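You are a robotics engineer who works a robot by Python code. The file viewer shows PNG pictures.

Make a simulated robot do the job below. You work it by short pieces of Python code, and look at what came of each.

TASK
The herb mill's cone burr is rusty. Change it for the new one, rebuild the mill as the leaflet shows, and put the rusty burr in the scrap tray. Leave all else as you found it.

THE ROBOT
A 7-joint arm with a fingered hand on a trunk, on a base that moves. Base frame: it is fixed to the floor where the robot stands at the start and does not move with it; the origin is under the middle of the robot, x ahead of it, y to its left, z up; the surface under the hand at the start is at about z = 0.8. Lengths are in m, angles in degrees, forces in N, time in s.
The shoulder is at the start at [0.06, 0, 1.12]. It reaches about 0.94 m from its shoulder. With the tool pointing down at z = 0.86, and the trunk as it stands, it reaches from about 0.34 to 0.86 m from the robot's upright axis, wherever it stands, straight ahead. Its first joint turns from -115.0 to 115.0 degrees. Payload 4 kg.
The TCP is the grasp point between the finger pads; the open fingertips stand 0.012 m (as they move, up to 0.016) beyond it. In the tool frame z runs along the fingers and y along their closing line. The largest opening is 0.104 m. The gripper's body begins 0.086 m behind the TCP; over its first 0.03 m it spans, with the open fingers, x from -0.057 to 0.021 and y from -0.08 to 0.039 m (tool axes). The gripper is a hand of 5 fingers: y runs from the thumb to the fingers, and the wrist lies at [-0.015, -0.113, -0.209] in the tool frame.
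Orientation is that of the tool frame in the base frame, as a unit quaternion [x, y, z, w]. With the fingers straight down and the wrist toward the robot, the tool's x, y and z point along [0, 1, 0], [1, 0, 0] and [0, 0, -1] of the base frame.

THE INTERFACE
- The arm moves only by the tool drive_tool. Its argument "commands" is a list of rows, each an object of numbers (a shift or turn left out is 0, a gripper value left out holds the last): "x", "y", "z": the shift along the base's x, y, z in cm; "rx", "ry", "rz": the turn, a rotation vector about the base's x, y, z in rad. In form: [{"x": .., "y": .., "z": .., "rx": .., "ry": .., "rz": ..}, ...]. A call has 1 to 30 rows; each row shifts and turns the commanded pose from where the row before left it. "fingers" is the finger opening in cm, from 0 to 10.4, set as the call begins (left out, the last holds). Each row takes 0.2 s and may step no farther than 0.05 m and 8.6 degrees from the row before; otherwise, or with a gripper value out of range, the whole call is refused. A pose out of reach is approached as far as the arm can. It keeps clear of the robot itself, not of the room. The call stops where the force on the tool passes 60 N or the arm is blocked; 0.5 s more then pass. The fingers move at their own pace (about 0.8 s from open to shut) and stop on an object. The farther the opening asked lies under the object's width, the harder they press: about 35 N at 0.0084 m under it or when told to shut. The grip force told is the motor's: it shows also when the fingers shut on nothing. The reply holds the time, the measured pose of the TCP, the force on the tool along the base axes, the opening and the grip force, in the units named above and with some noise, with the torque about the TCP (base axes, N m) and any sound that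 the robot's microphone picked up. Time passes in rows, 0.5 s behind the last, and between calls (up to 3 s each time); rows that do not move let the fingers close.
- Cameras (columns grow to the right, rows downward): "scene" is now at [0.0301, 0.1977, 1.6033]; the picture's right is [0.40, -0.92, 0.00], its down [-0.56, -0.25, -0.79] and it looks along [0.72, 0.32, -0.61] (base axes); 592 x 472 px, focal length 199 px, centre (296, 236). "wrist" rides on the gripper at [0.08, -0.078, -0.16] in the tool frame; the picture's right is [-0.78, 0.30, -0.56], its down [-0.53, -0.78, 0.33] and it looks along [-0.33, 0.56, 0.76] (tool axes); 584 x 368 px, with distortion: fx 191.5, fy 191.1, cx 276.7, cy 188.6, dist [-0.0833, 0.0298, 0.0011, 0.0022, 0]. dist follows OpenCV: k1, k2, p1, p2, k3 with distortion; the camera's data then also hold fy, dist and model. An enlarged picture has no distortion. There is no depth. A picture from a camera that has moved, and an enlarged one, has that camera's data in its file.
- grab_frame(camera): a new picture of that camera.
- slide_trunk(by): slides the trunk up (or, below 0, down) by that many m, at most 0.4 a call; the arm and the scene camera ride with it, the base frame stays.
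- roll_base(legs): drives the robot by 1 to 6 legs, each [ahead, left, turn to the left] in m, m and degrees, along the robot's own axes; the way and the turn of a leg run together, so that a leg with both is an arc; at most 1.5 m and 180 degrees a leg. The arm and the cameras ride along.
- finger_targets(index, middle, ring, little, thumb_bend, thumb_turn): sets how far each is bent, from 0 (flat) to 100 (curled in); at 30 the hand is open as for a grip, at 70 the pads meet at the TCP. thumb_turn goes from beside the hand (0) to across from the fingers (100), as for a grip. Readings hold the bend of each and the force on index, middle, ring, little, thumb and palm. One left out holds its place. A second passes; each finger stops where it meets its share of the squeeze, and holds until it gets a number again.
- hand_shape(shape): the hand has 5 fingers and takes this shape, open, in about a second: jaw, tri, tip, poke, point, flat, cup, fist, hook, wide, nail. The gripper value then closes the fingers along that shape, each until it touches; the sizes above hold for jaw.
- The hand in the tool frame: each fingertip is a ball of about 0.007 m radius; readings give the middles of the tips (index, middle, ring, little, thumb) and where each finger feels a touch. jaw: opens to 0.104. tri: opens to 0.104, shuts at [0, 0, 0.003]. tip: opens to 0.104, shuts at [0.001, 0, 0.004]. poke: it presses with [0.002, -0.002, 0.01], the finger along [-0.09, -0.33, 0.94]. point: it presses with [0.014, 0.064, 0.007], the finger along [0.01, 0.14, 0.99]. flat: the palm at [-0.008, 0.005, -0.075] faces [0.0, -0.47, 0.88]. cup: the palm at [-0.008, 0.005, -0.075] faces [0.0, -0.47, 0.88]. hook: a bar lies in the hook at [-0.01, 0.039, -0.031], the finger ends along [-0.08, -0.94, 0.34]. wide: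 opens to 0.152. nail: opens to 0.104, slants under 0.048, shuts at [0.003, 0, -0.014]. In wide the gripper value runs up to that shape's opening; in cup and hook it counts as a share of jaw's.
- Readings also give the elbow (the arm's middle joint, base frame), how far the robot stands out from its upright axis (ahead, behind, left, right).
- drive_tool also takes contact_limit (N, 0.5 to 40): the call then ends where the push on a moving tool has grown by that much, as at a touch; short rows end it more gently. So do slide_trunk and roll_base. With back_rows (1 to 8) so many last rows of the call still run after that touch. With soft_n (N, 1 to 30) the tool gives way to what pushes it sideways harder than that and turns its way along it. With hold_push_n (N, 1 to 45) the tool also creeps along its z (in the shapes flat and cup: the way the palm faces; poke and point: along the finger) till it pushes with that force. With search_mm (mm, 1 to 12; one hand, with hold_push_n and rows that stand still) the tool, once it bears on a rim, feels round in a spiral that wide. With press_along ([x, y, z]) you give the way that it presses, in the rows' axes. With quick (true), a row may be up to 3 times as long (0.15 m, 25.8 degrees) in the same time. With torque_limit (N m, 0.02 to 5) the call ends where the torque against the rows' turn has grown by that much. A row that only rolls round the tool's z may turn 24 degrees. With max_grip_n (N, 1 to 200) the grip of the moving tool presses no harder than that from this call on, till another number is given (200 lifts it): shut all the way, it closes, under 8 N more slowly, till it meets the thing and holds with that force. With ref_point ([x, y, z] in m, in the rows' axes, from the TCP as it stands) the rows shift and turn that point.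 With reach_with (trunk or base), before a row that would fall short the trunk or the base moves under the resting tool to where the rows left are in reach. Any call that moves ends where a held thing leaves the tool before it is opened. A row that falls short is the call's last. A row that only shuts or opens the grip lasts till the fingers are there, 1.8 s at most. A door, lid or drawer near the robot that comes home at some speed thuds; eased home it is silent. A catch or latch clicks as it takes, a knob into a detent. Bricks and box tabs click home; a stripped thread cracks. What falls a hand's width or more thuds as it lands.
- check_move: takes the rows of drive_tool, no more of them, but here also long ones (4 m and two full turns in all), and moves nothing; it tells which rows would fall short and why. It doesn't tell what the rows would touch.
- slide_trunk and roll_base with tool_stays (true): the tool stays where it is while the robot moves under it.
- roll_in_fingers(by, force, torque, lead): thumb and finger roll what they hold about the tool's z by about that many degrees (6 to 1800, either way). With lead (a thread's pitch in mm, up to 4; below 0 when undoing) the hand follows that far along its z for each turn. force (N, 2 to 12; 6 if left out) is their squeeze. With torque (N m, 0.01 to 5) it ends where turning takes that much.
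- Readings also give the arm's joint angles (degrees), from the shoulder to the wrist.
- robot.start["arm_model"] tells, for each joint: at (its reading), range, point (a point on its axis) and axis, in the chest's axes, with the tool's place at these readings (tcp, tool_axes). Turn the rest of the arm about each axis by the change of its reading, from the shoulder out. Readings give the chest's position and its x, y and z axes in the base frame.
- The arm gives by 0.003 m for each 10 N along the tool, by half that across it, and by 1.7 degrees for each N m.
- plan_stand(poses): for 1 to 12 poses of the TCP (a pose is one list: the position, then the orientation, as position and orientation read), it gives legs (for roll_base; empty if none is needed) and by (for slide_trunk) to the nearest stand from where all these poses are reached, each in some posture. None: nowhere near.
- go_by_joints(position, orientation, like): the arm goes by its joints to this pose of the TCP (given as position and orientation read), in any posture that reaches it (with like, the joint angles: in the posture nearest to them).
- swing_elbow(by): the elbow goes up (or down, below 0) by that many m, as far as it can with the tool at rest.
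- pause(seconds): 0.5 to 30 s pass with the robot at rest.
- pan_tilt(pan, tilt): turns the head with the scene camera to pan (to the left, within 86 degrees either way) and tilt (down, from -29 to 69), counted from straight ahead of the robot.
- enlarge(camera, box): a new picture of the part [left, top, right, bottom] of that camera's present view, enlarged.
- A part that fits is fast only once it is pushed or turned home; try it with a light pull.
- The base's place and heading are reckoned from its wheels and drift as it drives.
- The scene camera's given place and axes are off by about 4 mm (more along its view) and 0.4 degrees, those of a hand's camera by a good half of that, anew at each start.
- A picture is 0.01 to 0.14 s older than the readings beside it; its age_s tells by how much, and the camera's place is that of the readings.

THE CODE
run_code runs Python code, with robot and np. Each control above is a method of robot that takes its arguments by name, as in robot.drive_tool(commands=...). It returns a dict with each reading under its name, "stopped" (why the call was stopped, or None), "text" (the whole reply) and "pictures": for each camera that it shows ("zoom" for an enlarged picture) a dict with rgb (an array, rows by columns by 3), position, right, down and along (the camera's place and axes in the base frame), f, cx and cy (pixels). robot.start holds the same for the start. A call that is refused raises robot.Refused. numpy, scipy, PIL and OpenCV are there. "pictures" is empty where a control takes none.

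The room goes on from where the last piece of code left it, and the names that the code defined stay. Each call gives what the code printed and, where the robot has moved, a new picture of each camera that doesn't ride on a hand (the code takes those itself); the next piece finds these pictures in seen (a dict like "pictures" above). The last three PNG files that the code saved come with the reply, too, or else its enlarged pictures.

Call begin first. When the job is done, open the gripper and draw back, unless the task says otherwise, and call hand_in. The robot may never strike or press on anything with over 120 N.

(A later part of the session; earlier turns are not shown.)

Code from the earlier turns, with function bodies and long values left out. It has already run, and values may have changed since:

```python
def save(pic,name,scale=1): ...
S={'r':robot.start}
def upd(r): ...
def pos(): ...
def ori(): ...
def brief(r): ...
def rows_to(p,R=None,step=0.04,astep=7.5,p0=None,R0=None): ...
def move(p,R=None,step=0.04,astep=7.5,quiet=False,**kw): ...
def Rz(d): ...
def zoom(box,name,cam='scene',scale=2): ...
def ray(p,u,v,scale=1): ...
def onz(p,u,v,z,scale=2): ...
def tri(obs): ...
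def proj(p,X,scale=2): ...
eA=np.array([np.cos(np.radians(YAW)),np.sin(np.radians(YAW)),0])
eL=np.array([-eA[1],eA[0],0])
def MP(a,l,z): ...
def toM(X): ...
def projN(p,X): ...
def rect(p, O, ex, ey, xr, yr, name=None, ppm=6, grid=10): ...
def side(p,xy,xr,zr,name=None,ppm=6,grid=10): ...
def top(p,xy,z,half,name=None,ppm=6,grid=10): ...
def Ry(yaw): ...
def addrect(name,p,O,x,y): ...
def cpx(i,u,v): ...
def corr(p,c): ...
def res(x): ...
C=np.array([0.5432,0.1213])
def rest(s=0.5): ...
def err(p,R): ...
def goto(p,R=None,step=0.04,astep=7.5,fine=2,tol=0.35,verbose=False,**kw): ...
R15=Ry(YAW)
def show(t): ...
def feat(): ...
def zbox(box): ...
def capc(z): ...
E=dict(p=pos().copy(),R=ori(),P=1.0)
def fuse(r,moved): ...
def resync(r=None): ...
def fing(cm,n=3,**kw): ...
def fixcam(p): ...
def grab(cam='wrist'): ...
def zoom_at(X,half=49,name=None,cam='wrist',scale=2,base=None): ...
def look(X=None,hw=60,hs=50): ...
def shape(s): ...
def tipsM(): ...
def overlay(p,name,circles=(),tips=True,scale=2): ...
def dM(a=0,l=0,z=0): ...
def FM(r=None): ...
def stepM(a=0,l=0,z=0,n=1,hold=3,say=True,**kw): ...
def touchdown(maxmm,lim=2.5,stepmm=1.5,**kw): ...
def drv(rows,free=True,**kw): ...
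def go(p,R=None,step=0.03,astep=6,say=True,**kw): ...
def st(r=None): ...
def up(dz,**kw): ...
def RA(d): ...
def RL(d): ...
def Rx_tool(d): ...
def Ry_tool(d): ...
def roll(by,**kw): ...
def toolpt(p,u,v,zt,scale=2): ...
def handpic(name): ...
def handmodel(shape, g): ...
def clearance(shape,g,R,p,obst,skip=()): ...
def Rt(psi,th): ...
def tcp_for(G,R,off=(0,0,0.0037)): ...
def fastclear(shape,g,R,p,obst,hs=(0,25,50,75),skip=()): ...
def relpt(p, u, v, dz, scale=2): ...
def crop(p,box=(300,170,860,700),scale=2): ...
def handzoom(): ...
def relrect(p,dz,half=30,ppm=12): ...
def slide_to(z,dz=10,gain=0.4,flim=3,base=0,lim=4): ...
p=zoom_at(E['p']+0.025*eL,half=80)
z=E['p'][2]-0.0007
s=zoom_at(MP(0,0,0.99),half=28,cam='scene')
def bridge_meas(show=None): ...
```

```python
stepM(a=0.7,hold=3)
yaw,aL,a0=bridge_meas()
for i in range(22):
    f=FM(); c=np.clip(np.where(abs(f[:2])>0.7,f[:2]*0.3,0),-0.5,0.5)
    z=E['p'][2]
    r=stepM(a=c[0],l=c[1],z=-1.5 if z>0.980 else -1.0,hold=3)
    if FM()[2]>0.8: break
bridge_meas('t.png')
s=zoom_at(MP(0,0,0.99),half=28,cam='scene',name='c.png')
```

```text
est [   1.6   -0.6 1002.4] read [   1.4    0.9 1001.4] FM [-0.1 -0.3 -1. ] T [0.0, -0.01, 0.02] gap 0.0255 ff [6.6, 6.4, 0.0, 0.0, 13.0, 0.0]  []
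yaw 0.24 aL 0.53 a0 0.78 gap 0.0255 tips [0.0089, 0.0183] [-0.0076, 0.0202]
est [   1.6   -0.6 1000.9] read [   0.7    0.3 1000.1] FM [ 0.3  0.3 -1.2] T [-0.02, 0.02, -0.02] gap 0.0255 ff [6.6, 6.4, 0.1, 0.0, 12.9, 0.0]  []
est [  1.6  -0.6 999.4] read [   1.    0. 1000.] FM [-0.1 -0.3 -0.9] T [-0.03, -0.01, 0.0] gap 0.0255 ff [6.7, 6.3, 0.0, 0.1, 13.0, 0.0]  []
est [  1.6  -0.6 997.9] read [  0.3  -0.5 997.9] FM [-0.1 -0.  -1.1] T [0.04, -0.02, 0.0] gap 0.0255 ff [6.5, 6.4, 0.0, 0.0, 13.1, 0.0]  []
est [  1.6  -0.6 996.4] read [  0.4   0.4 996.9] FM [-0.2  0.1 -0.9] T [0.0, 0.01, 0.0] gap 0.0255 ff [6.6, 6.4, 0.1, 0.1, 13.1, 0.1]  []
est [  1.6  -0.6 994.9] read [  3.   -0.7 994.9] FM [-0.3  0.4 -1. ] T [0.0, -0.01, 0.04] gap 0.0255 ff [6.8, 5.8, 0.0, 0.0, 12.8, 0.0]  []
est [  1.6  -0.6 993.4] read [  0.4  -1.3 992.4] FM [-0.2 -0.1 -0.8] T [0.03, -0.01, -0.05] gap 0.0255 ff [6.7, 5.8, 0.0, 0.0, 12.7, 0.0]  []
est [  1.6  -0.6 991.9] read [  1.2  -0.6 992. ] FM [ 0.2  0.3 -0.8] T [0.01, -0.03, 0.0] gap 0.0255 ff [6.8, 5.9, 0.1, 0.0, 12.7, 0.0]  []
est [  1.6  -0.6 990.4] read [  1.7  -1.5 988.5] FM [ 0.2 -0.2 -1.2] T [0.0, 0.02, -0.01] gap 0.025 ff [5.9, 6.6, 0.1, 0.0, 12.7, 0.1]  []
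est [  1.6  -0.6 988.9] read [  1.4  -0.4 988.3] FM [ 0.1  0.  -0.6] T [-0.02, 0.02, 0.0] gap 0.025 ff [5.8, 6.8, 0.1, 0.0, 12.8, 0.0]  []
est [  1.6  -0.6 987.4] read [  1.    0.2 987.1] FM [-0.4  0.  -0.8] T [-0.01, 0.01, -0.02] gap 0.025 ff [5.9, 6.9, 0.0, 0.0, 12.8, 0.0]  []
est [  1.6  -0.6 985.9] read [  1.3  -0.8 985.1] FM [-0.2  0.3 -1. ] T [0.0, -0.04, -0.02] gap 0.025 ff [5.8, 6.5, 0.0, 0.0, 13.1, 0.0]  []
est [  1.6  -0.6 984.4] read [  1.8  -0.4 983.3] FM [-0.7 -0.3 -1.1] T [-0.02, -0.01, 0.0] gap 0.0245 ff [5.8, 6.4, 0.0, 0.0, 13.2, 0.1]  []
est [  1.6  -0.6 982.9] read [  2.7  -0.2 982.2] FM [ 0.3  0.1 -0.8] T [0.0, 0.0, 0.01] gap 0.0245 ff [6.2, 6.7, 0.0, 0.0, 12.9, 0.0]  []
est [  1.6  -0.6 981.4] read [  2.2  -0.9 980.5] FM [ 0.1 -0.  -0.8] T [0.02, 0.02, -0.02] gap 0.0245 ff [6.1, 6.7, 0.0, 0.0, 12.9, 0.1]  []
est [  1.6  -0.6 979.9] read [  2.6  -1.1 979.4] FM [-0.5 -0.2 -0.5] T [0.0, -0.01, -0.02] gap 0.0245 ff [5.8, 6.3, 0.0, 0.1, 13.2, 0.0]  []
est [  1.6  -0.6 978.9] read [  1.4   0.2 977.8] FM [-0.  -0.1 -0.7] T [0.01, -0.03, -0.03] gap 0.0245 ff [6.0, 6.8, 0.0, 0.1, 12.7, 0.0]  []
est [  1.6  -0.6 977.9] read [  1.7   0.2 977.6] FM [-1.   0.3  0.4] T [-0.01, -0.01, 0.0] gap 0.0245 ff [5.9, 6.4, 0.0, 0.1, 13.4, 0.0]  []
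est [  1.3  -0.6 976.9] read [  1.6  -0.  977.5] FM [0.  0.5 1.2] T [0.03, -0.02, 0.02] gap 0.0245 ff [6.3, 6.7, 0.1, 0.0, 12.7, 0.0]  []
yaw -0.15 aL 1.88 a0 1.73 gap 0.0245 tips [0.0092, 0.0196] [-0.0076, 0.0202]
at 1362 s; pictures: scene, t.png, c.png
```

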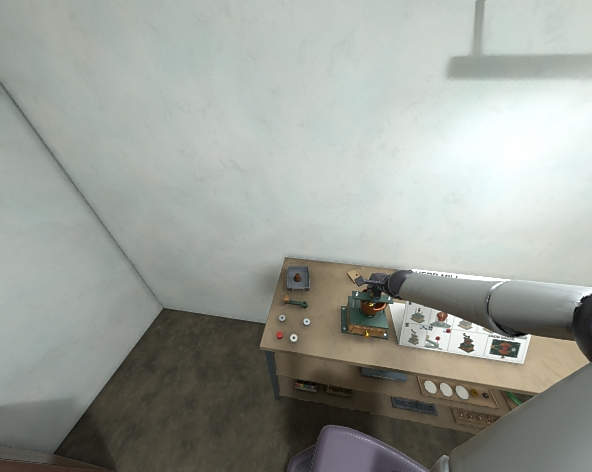

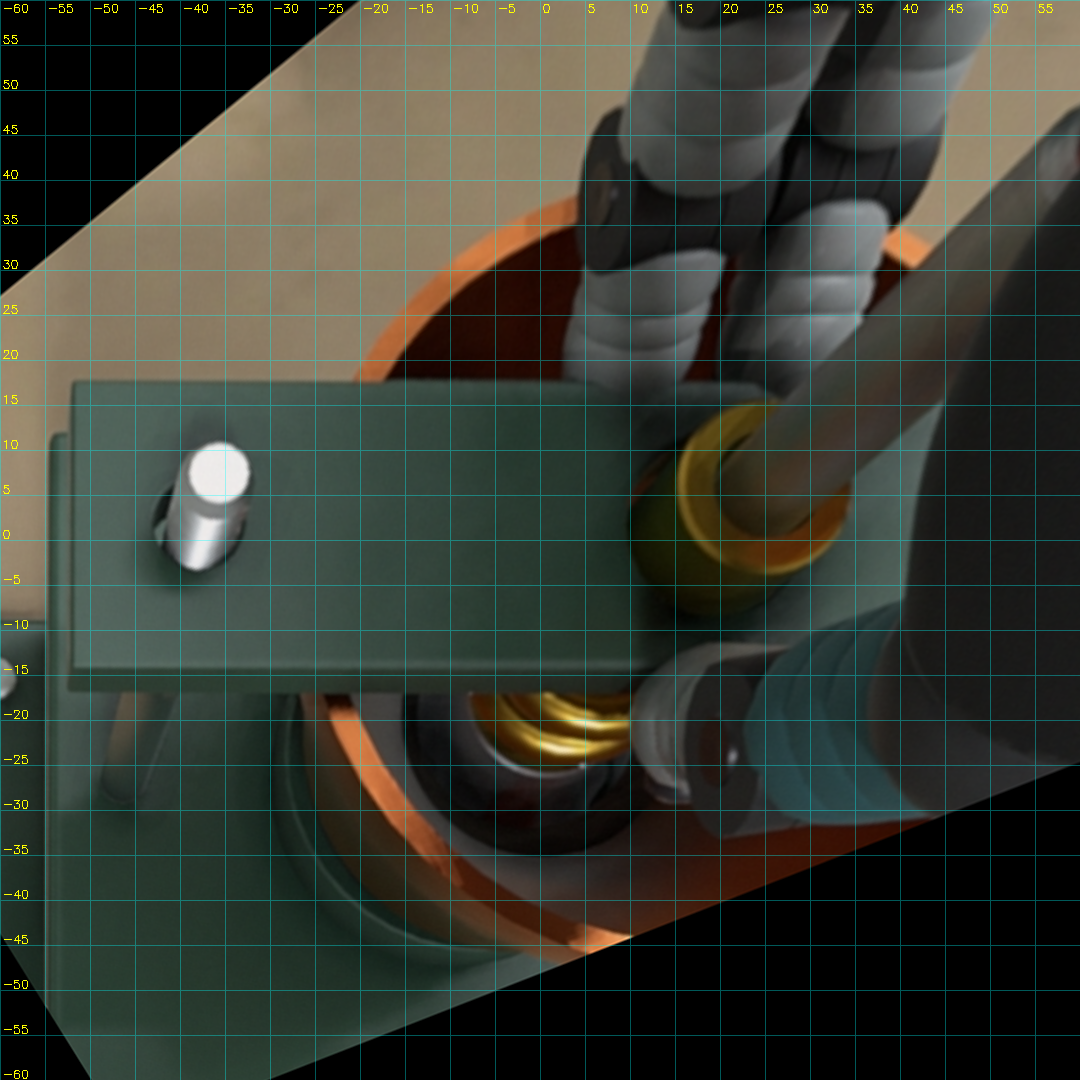

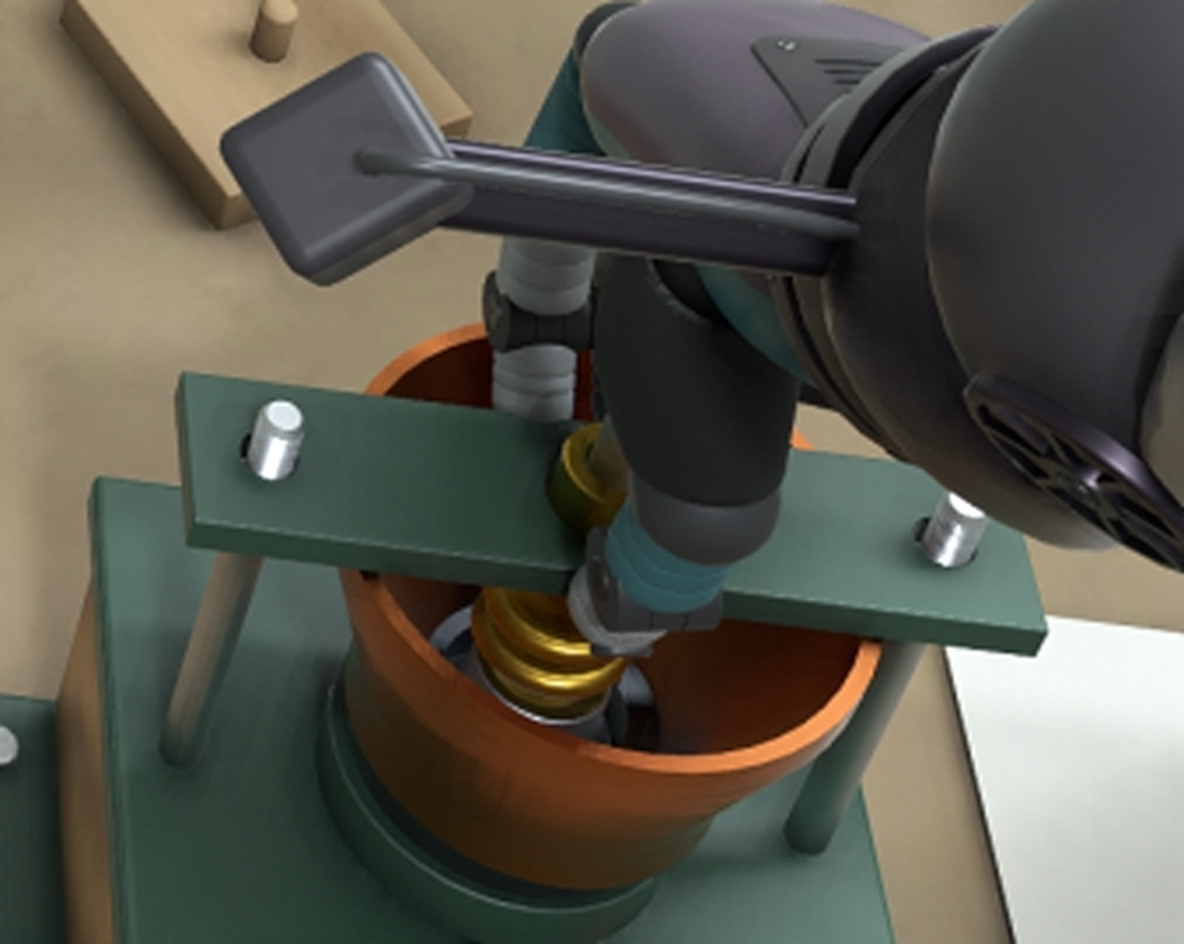

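```python
stepM(z=1.0,hold=2); stepM(a=-0.8,l=-0.7,hold=3); stepM(z=-0.7,hold=3)
fing(5.0,n=5); st()
r=go(E['p']+[0,0,0.03],step=0.005,contact_limit=3)
if not r['stopped']:
    r=go(np.r_[E['p'][:2],1.075],step=0.01,contact_limit=3)
go(E['p'],R15); rest()
p=zoom_at(MP(0,0,0.98),half=90,name='a.png')
top(p,C,0.9775,80,'t2.png',ppm=7,grid=10)
go(MP(-0.0395,0.336,1.07)); fing(4.4)
go(MP(-0.0395,0.336,0.85)); rest(); st(); print(S['r']['elbow'],tipsM())
p=zoom_at(MP(-0.0405,0.336,0.816),half=60)
top(p,MP(-0.0405,0.336,0)[:2],0.816,30,'t.png',ppm=12,grid=5)
```

```text
est [  1.3  -0.6 977.9] read [  1.4  -0.1 977.5] FM [0.2 0.6 0.6] T [0.02, -0.04, 0.0] gap 0.0245 ff [6.3, 6.8, 0.1, 0.1, 12.7, 0.1]  []
est [  0.5  -1.3 977.9] read [  1.4  -0.1 977.5] FM [0.5 0.4 1.4] T [0.0, -0.02, 0.03] gap 0.0245 ff [6.3, 6.9, 0.0, 0.1, 12.8, 0.0]  []
est [  0.5  -1.3 977.2] read [  1.1   0.7 977.7] FM [0.8 0.6 1.4] T [0.0, -0.05, 0.02] gap 0.0245 ff [6.3, 6.9, 0.0, 0.0, 12.8, 0.0]  []
est [  0.5  -1.3 977.2] read [  0.9   0.5 977.3] FM [0.4 0.  0.4] T [0.01, 0.03, 0.0] gap 0.0491 gf 0.1 ff [0.0, 0.0, 0.1, 0.0, 0.0, 0.0] 
est [   0.8   -1.5 1006.9] read [   1.3   -1.9 1006.5] FM [-0.4 -0.2  0.1] T [-0.01, -0.01, -0.01] gap 0.0491 gf 0.0 ff [0.0, 0.1, 0.0, 0.1, 0.1, 0.1] 
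est [   0.6   -1.6 1074.3] read [   0.4   -1.8 1072.6] FM [0.5 0.1 0.1] T [0.01, -0.01, 0.03] gap 0.0491 gf 0.0 ff [0.0, 0.1, 0.1, 0.0, 0.1, 0.0] 
est [   0.6   -1.6 1074.3] read [   2.1    0.5 1073.9] FM [-0.1 -0.2  0. ] T [0.0, -0.02, 0.02] gap 0.0491 gf 0.0 ff [0.1, 0.0, 0.0, 0.0, 0.0, 0.0] 
est [ -39.7  336.5 1069.8] read [ -40.3  337.4 1069.4] FM [-0.1  0.3 -0.1] T [-0.01, 0.05, 0.0] gap 0.0491 gf 0.0 ff [0.1, 0.0, 0.0, 0.1, 0.1, 0.0] 
est [-39.2 336.3 850.2] read [-38.7 336.9 850.6] FM [ 0.4 -0.  -0.6] T [0.0, 0.0, -0.05] gap 0.0445 gf 0.1 ff [0.0, 0.1, 0.0, 0.0, 0.0, 0.1] 
est [-39.2 336.3 850.2] read [-38.6 336.9 850.8] FM [-0.1 -0.3  0.1] T [0.0, 0.02, -0.03] gap 0.0445 gf 0.0 ff [0.1, 0.1, 0.0, 0.0, 0.0, 0.0] 
[0.2978, 0.1501, 1.3272] [[-10.0, 345.0, 846.6], [-10.1, 328.5, 845.7], [-45.9, 311.1, 905.2], [-47.4, 300.8, 911.6], [-68.5, 336.2, 847.5]]
at 1380 s; pictures: scene, a.png, t2.png, t.png
```

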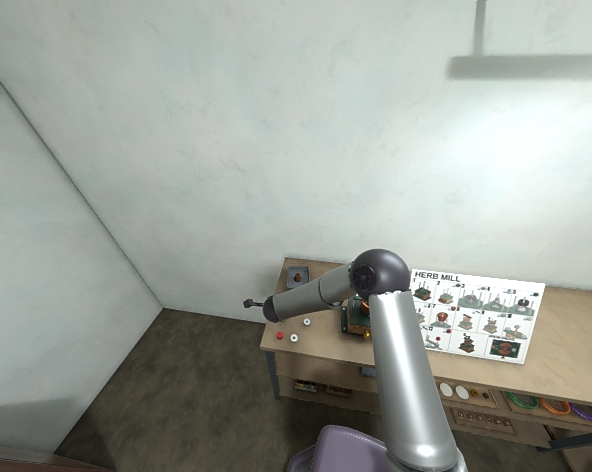

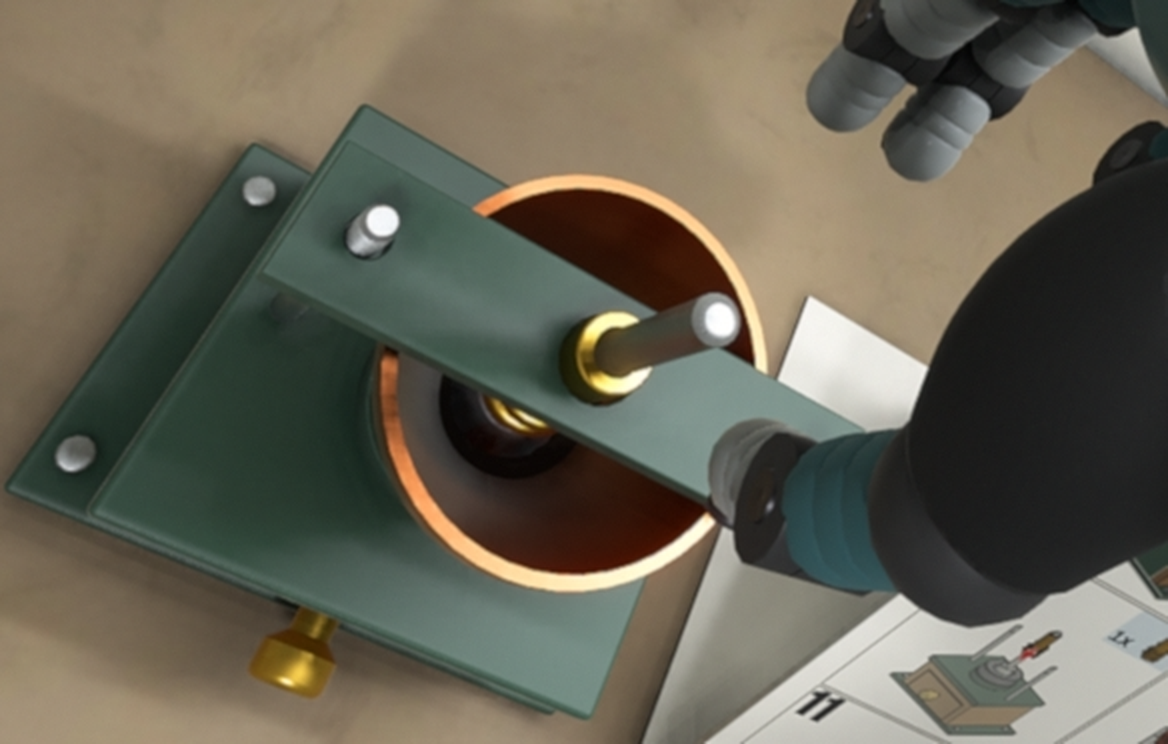

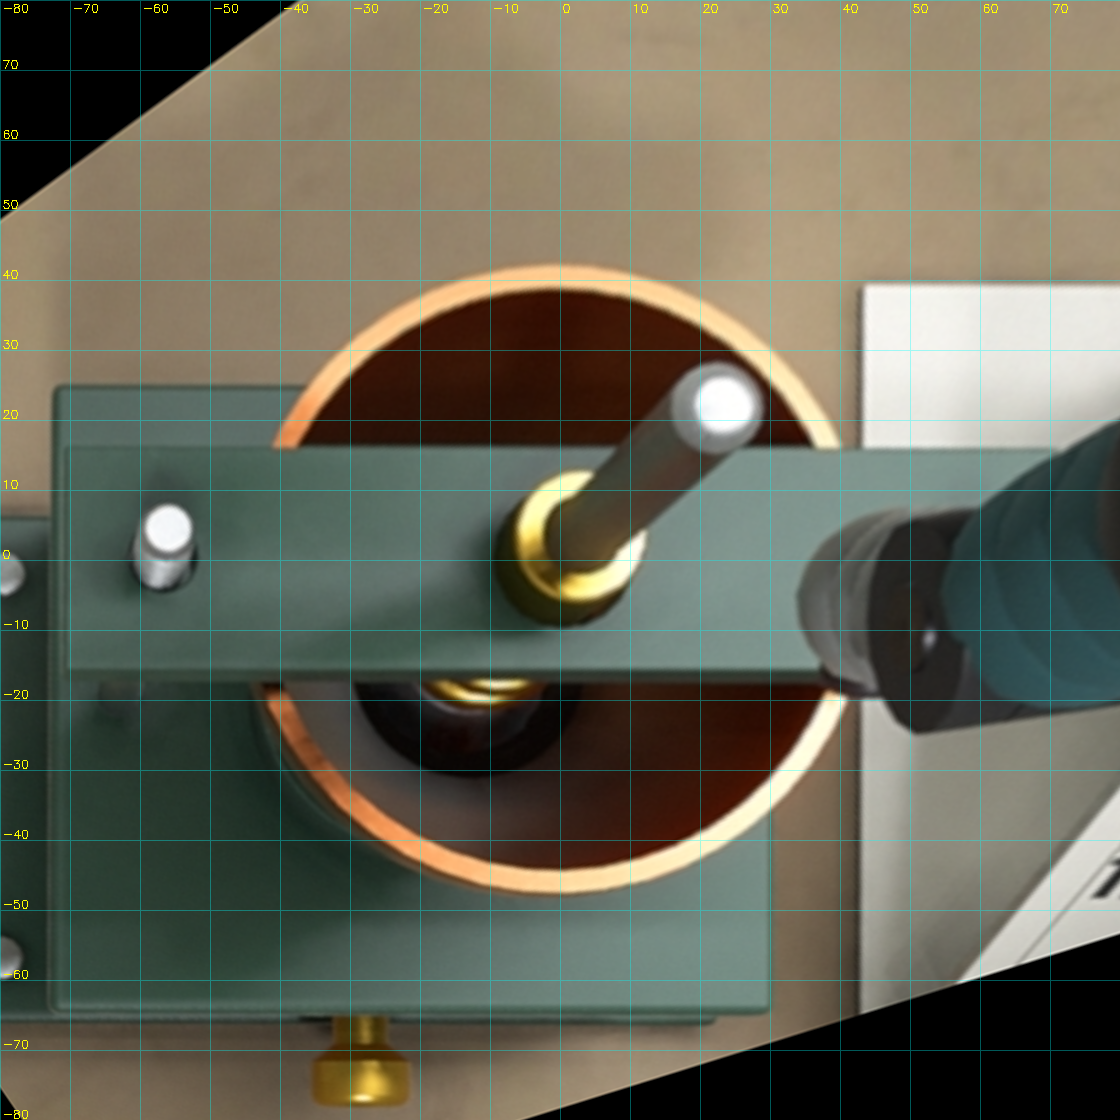

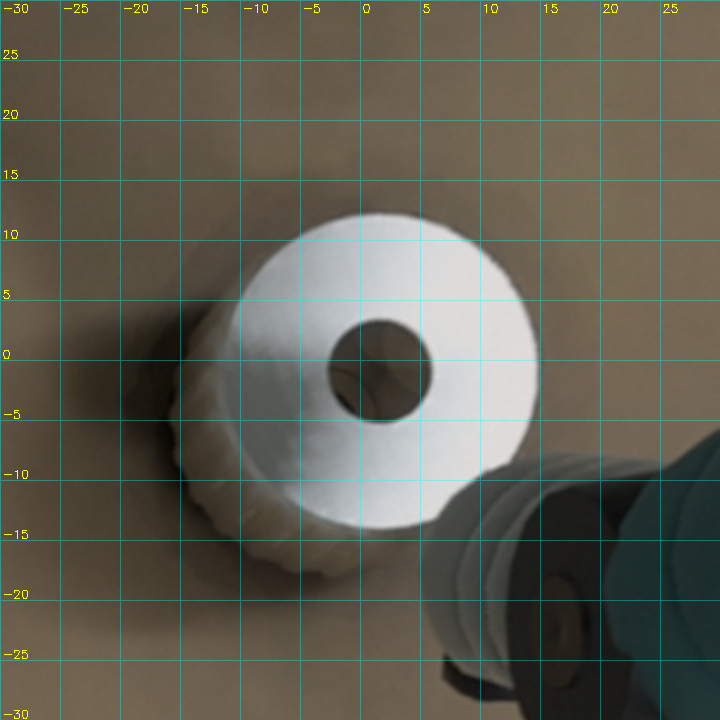

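```python
r=go(MP(-0.0404,0.3343,0.8155),step=0.006,contact_limit=3); rest(); st(); print(tipsM())
p0=handzoom()
top(p0,E['p'][:2],0.816,30,'t0.png',ppm=12,grid=5)
if not r['stopped']:
    fing(3.4); fing(0,n=6,max_grip_n=12); st(); print(tipsM())
    stepM(z=12,n=4,hold=4)
    p2=handzoom(); save(p2,'b.png',2)
    top(p2,E['p'][:2],0.828,30,'t.png',ppm=12,grid=5)
```

```text
est [-40.5 334.6 815.6] read [-40.9 335.5 815.7] FM [-0.4 -0.1  0.6] T [0.0, 0.03, -0.04] gap 0.0445 gf 0.0 ff [0.0, 0.1, 0.1, 0.0, 0.0, 0.0] 
est [-40.5 334.6 815.6] read [-40.9 335.5 815.5] FM [ 0.2 -0.  -0.5] T [-0.01, -0.02, -0.01] gap 0.0445 gf 0.0 ff [0.0, 0.0, 0.0, 0.1, 0.0, 0.0] 
[[-11.3, 343.3, 812.0], [-11.4, 326.8, 811.1], [-47.2, 309.4, 870.6], [-48.7, 299.1, 877.0], [-69.8, 334.5, 812.9]]
est [-40.5 334.6 815.6] read [-40.9 335.4 815.5] FM [0.1 0.2 0.2] T [0.02, 0.0, 0.01] gap 0.0196 gf 10.9 ff [4.4, 4.1, 0.0, 0.0, 8.3, 0.0] 
[[-24.6, 344.0, 811.9], [-25.3, 325.4, 811.9], [-46.6, 310.1, 880.8], [-46.8, 297.0, 885.9], [-59.4, 335.2, 812.6]]
est [-40.5 334.6 827.6] read [-41.3 334.6 827.6] FM [ 0.1 -0.  -0.1] T [-0.01, 0.0, 0.0] gap 0.0202 ff [5.7, 4.8, 0.1, 0.1, 10.1, 0.0]  []
at 1387 s; pictures: scene, t0.png, b.png, t.png
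```

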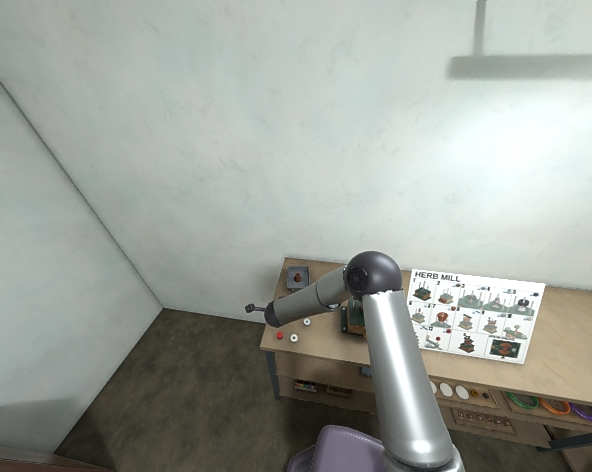

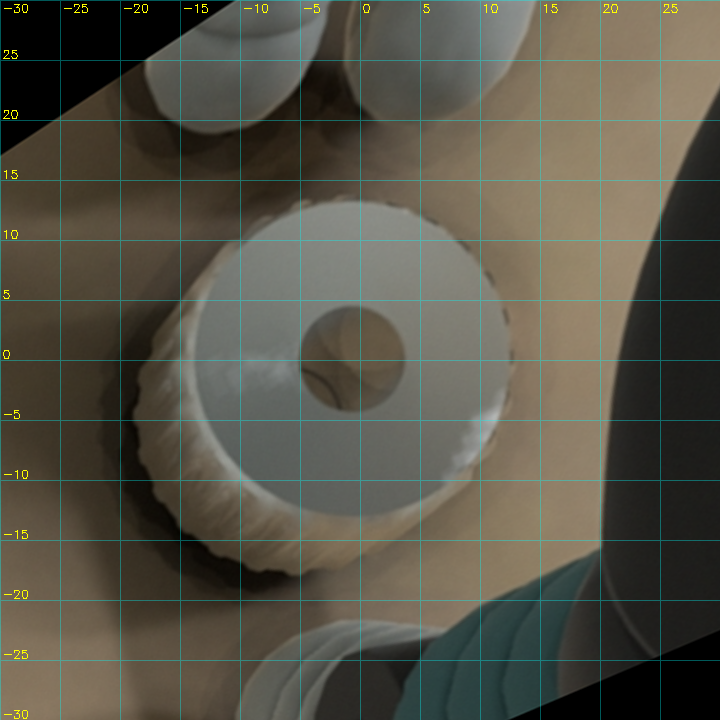

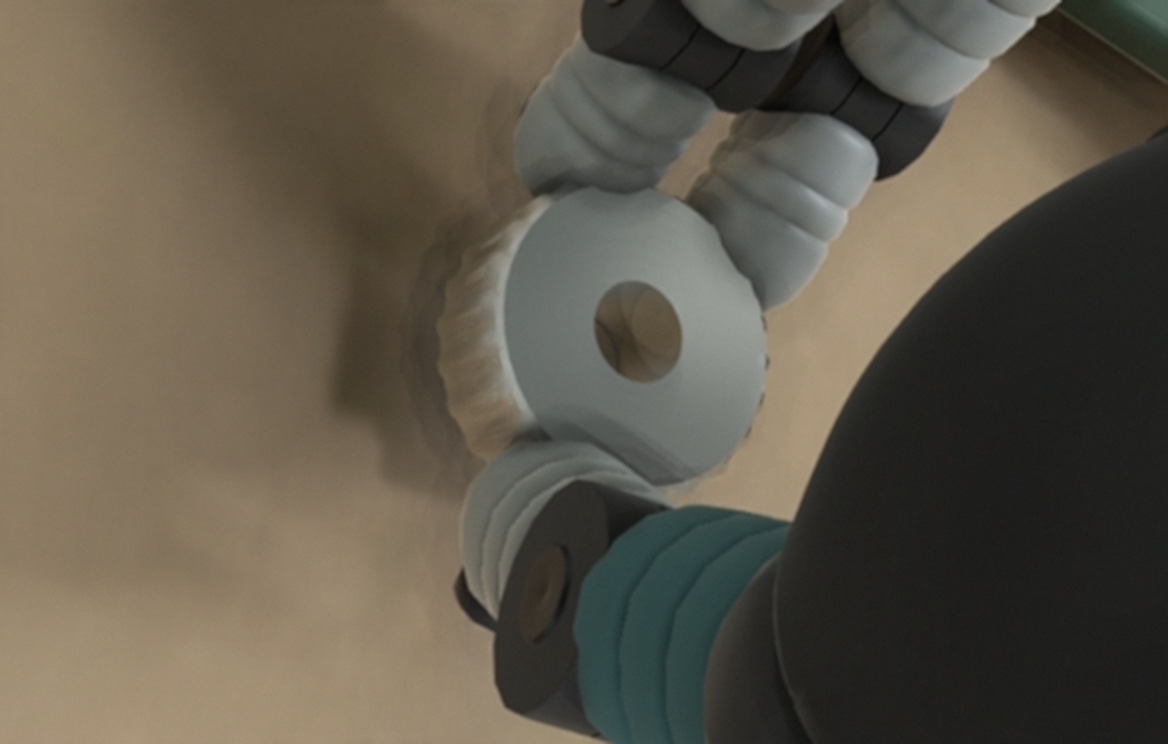

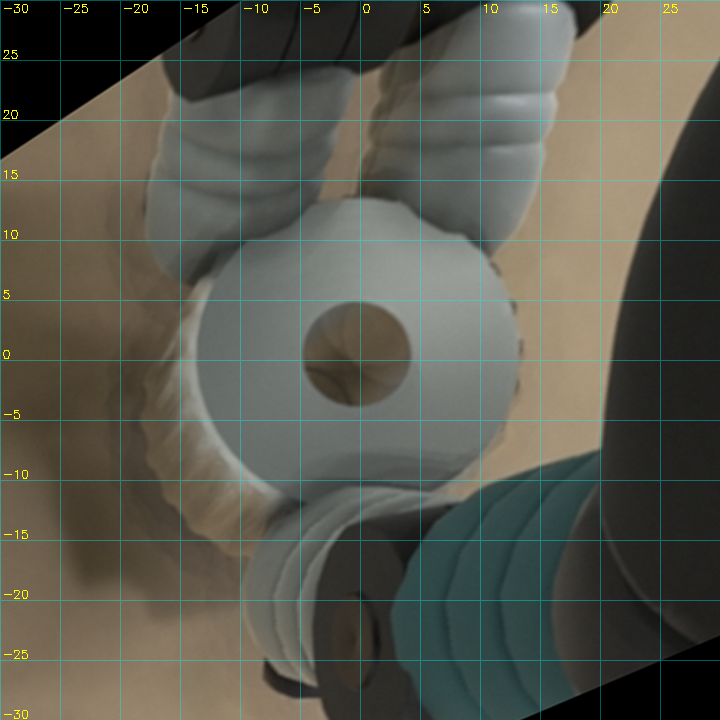

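```python
go(np.r_[E['p'][:2],1.08],step=0.025)
go(MP(0,-0.0575,1.08),step=0.02); rest(); st(); print(S['r']['elbow'])
r=go(MP(0,-0.0575,1.042),step=0.008,contact_limit=3); rest(); st()
p=zoom_at(MP(0,-0.057,1.02),half=55,name='a.png')
top(p,MP(0,-0.057,0)[:2],0.990,20,'t.png',ppm=16,grid=5)
top(p,MP(0,-0.057,0)[:2],E['p'][2]+0.001,20,'t2.png',ppm=16,grid=5)
```

```text
est [ -40.9  334.8 1080. ] read [ -41.7  335.1 1079.9] FM [ 0.  -0.2 -0.5] T [0.01, -0.04, 0.02] gap 0.0204 gf 12.1 ff [6.0, 4.8, 0.1, 0.0, 10.2, 0.0] 
est [   0.3  -57.4 1079.3] read [   0.8  -57.3 1078. ] FM [-0.1 -0.2 -0.4] T [0.0, -0.01, 0.0] gap 0.0201 gf 12.0 ff [5.8, 4.0, 0.0, 0.0, 9.7, 0.0] 
est [   0.3  -57.4 1079.3] read [   0.9  -57.4 1078. ] FM [ 0.1  0.2 -0.5] T [-0.01, -0.04, -0.04] gap 0.0201 gf 11.9 ff [5.9, 4.0, 0.1, 0.1, 9.8, 0.0] 
[0.1567, -0.1252, 1.4331]
est [  -0.2  -57.5 1041.6] read [  -0.9  -57.4 1040.5] FM [ 0.1 -0.3 -0.2] T [0.01, 0.01, 0.02] gap 0.0201 gf 12.3 ff [6.1, 4.0, 0.0, 0.1, 9.7, 0.1] 
est [  -0.2  -57.5 1041.6] read [  -0.9  -57.2 1040.4] FM [ 0.4 -0.2 -0.2] T [0.0, 0.0, 0.0] gap 0.0201 gf 12.2 ff [6.0, 4.0, 0.0, 0.0, 9.8, 0.0]
at 1398 s; pictures: scene, a.png, t.png, t2.png
```

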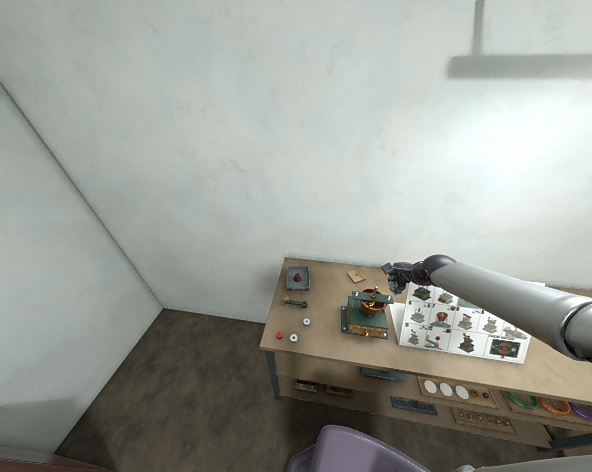

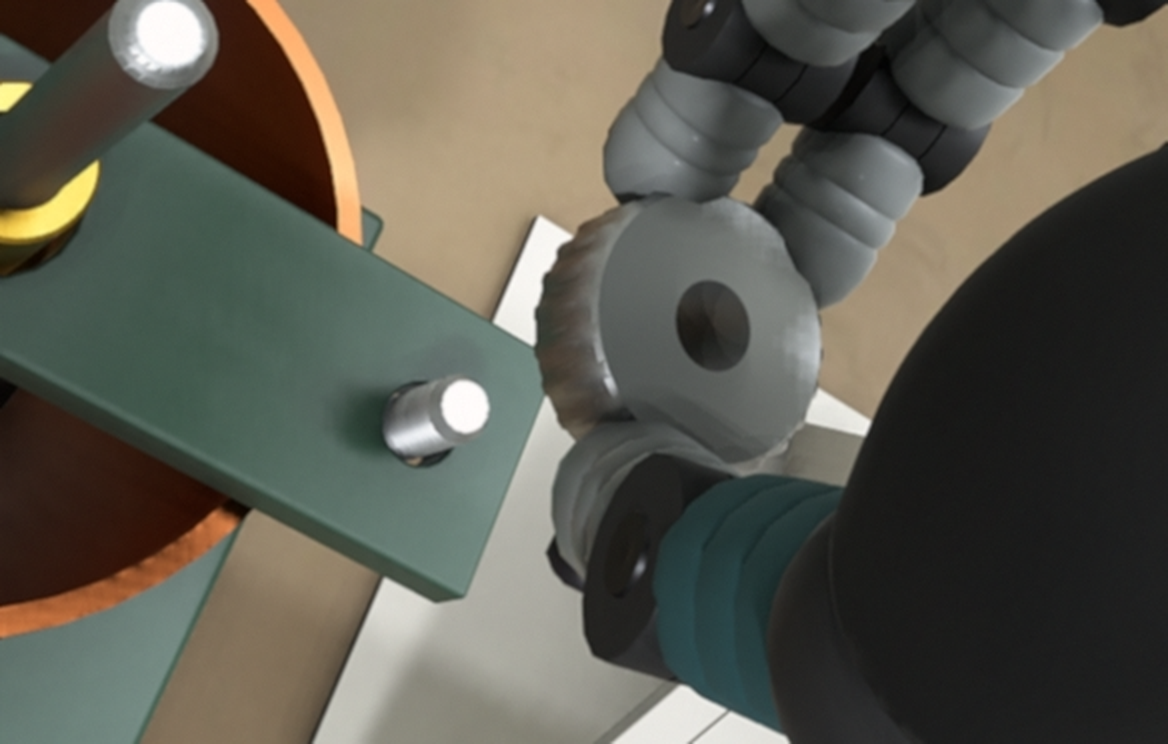

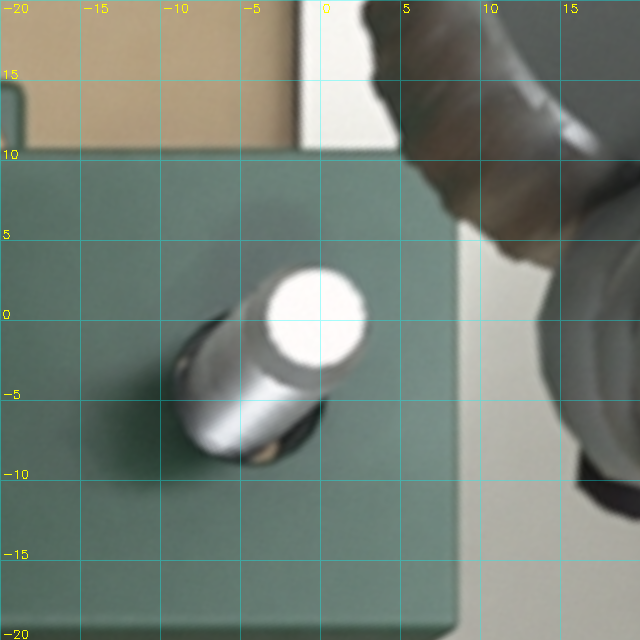

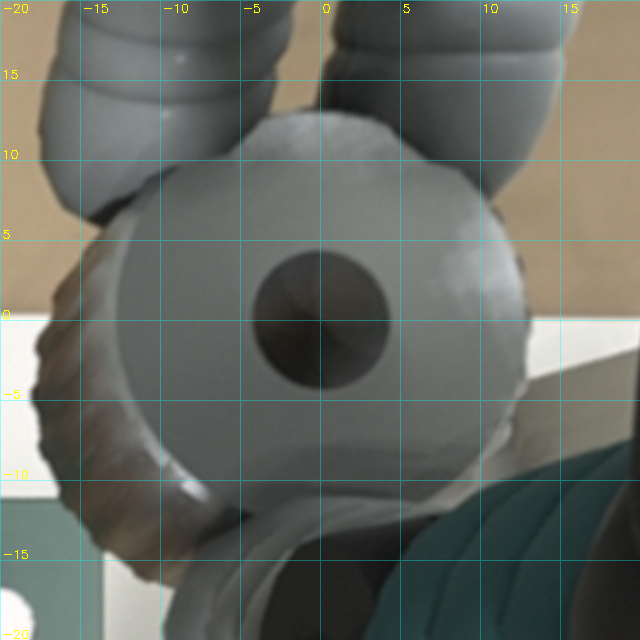

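```python
stepM(a=0.2,l=0.3,z=-33,n=8,hold=4,contact_limit=3)
def settle(zmin,dz=1.2,flim=1.2,nmax=25,gain=0.3):
    for i in range(nmax):
        f=FM(); c=np.clip(np.where(abs(f[:2])>0.7,f[:2]*gain,0),-0.5,0.5)
        r=stepM(a=c[0],l=c[1],z=-dz,hold=3)
        if FM()[2]>flim or E['p'][2]<zmin: break
settle(0.993)
p=zoom_at(MP(0,-0.057,0.995),half=55,name='a.png')
```

```text
est [  -0.   -57.2 1008.6] read [  -1.4  -58.6 1007.7] FM [-0.1  0.1 -0.2] T [0.0, 0.03, -0.01] gap 0.0204 ff [5.7, 4.8, 0.0, 0.0, 10.0, 0.0]  []
est [  -0.   -57.2 1007.4] read [   1.5  -57.4 1009.1] FM [-0.   0.2 -0.3] T [0.01, 0.04, -0.04] gap 0.0204 ff [5.8, 4.8, 0.0, 0.1, 9.9, 0.0]  []
est [  -0.   -57.2 1006.2] read [  -0.3  -57.1 1006.8] FM [ 0.1  0.  -0.3] T [0.01, -0.02, 0.01] gap 0.0204 ff [5.7, 4.7, 0.0, 0.0, 10.0, 0.0]  []
est [  -0.   -57.2 1005. ] read [   1.1  -58.3 1005.4] FM [-0.2 -0.3 -0.2] T [-0.05, 0.0, -0.01] gap 0.0204 ff [5.8, 4.7, 0.0, 0.1, 9.9, 0.0]  []
est [  -0.   -57.2 1003.8] read [   1.2  -58.2 1003.3] FM [ 0.1 -0.1 -0.8] T [0.02, 0.0, -0.01] gap 0.0204 ff [5.7, 4.7, 0.1, 0.0, 10.0, 0.0]  []
est [  -0.   -57.2 1002.6] read [   0.6  -57.  1002.8] FM [ 0.4  0.1 -0.1] T [-0.02, 0.0, -0.03] gap 0.0204 ff [5.8, 5.0, 0.0, 0.1, 9.8, 0.0]  []
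est [  -0.   -57.2 1001.4] read [   0.   -56.8 1001.8] FM [ 0.7 -0.1 -0.4] T [0.0, -0.04, 0.02] gap 0.0204 ff [5.9, 5.1, 0.1, 0.0, 9.8, 0.0]  []
est [  -0.   -57.2 1000.2] read [   1.1  -57.9 1001.1] FM [ 0.9 -0.4 -0.4] T [0.01, -0.01, 0.01] gap 0.0204 ff [5.9, 4.9, 0.1, 0.1, 9.8, 0.1]  []
est [  0.2 -57.2 999. ] read [ -0.4 -57.9 998. ] FM [ 0.3  0.4 -0.2] T [0.03, -0.01, 0.0] gap 0.0204 ff [5.9, 5.0, 0.0, 0.0, 10.0, 0.1]  []
est [  0.2 -57.2 997.8] read [ -0.7 -57.8 997. ] FM [ 0.6  0.2 -0. ] T [-0.01, 0.03, 0.0] gap 0.0204 ff [6.0, 5.0, 0.0, 0.0, 9.9, 0.0]  []
est [  0.2 -57.2 996.6] read [  0.6 -58.5 996.5] FM [ 1.1  0.1 -0.3] T [-0.01, 0.0, 0.02] gap 0.02 ff [6.4, 5.4, 0.1, 0.0, 9.9, 0.1]  []
est [  0.6 -57.2 995.4] read [ -0.2 -57.8 996.2] FM [ 1.4  0.6 -0.9] T [-0.01, -0.02, -0.02] gap 0.0199 ff [6.5, 5.2, 0.0, 0.0, 9.7, 0.0]  []
est [  1.  -57.2 994.2] read [  0.3 -57.6 995.7] FM [-0.8  1.2  2.8] T [-0.01, -0.02, 0.02] gap 0.0198 ff [6.2, 5.0, 0.0, 0.1, 11.2, 0.0]  []
at 1411 s; pictures: scene, a.png
```

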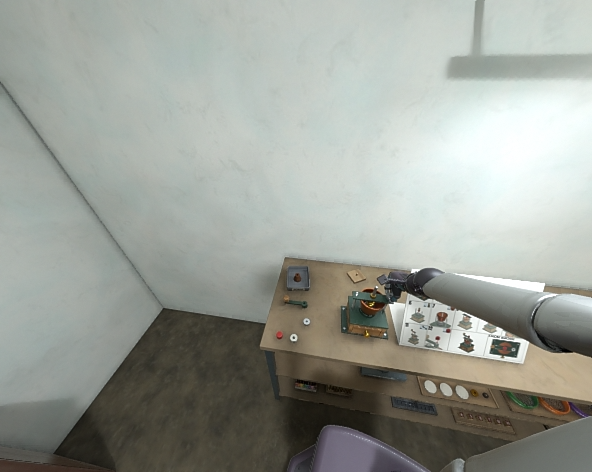

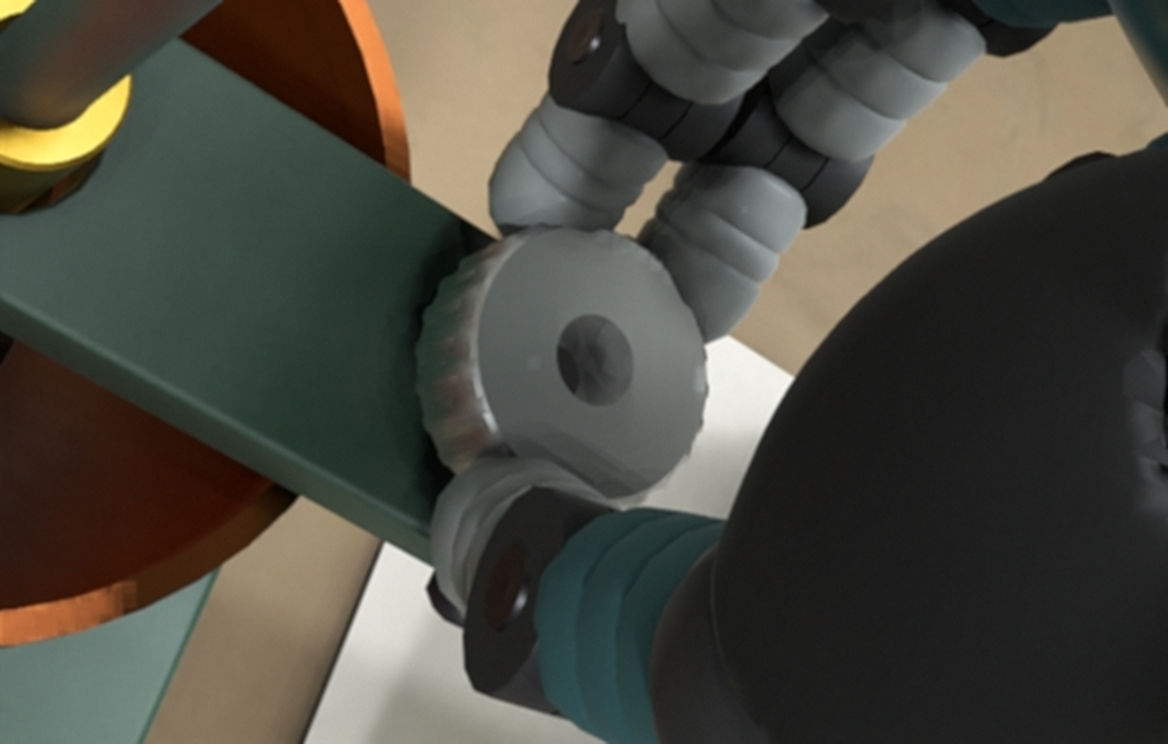

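```python
stepM(z=1.0,hold=2)
fing(4.4,n=5); st()
go(E['p']+[0,0,0.045],step=0.008,contact_limit=3)
shape('tip'); fing(4.2)
r=go(MP(0.0008,-0.057,0.9962),step=0.006,contact_limit=3); rest(); st(); print(tipsM(),S['r']['elbow'])
p=zoom_at(MP(0,-0.057,0.995),half=55,name='a.png')
top(p,MP(0,-0.057,0)[:2],0.997,25,'t.png',ppm=14,grid=5)
s=zoom_at(MP(0,-0.03,0.99),half=25,cam='scene',name='c.png')
```

```text
est [  1.  -57.2 995.2] read [  0.3 -57.6 995.8] FM [-0.6  1.2  2.2] T [0.01, -0.03, -0.01] gap 0.0198 ff [6.3, 5.3, 0.1, 0.0, 10.7, 0.0]  []
est [  1.  -57.2 995.2] read [  1.5 -57.6 994.4] FM [0.  0.1 0.7] T [0.03, -0.02, 0.02] gap 0.0446 gf 0.1 ff [0.1, 0.0, 0.0, 0.0, 0.1, 0.0] 
est [   1.   -57.3 1040.1] read [   1.   -57.8 1039.8] FM [-0.4  0.3 -0.7] T [0.02, 0.02, 0.0] gap 0.0446 gf 0.1 ff [0.1, 0.0, 0.1, 0.0, 0.0, 0.0] 
est [  0.7 -57.3 996.6] read [  0.2 -58.3 997.7] FM [-0.6  0.5  0.3] T [0.01, -0.01, 0.01] gap 0.0421 gf 0.0 ff [0.0, 0.1, 0.0, 0.0, 0.0, 0.0] 
est [  0.7 -57.3 996.6] read [  0.2 -58.3 997.6] FM [-0.2  0.5 -0.2] T [0.0, 0.01, 0.0] gap 0.0421 gf 0.1 ff [0.1, 0.2, 0.1, 0.0, 0.0, 0.1] 
[[28.6, -57.8, 992.9], [-2.5, -66.4, 1043.7], [-6.4, -82.5, 1051.6], [-7.7, -93.2, 1058.0], [-28.0, -57.4, 994.0]] [0.1958, -0.1025, 1.4209]
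at 1422 s; pictures: scene, a.png, t.png, c.png
```

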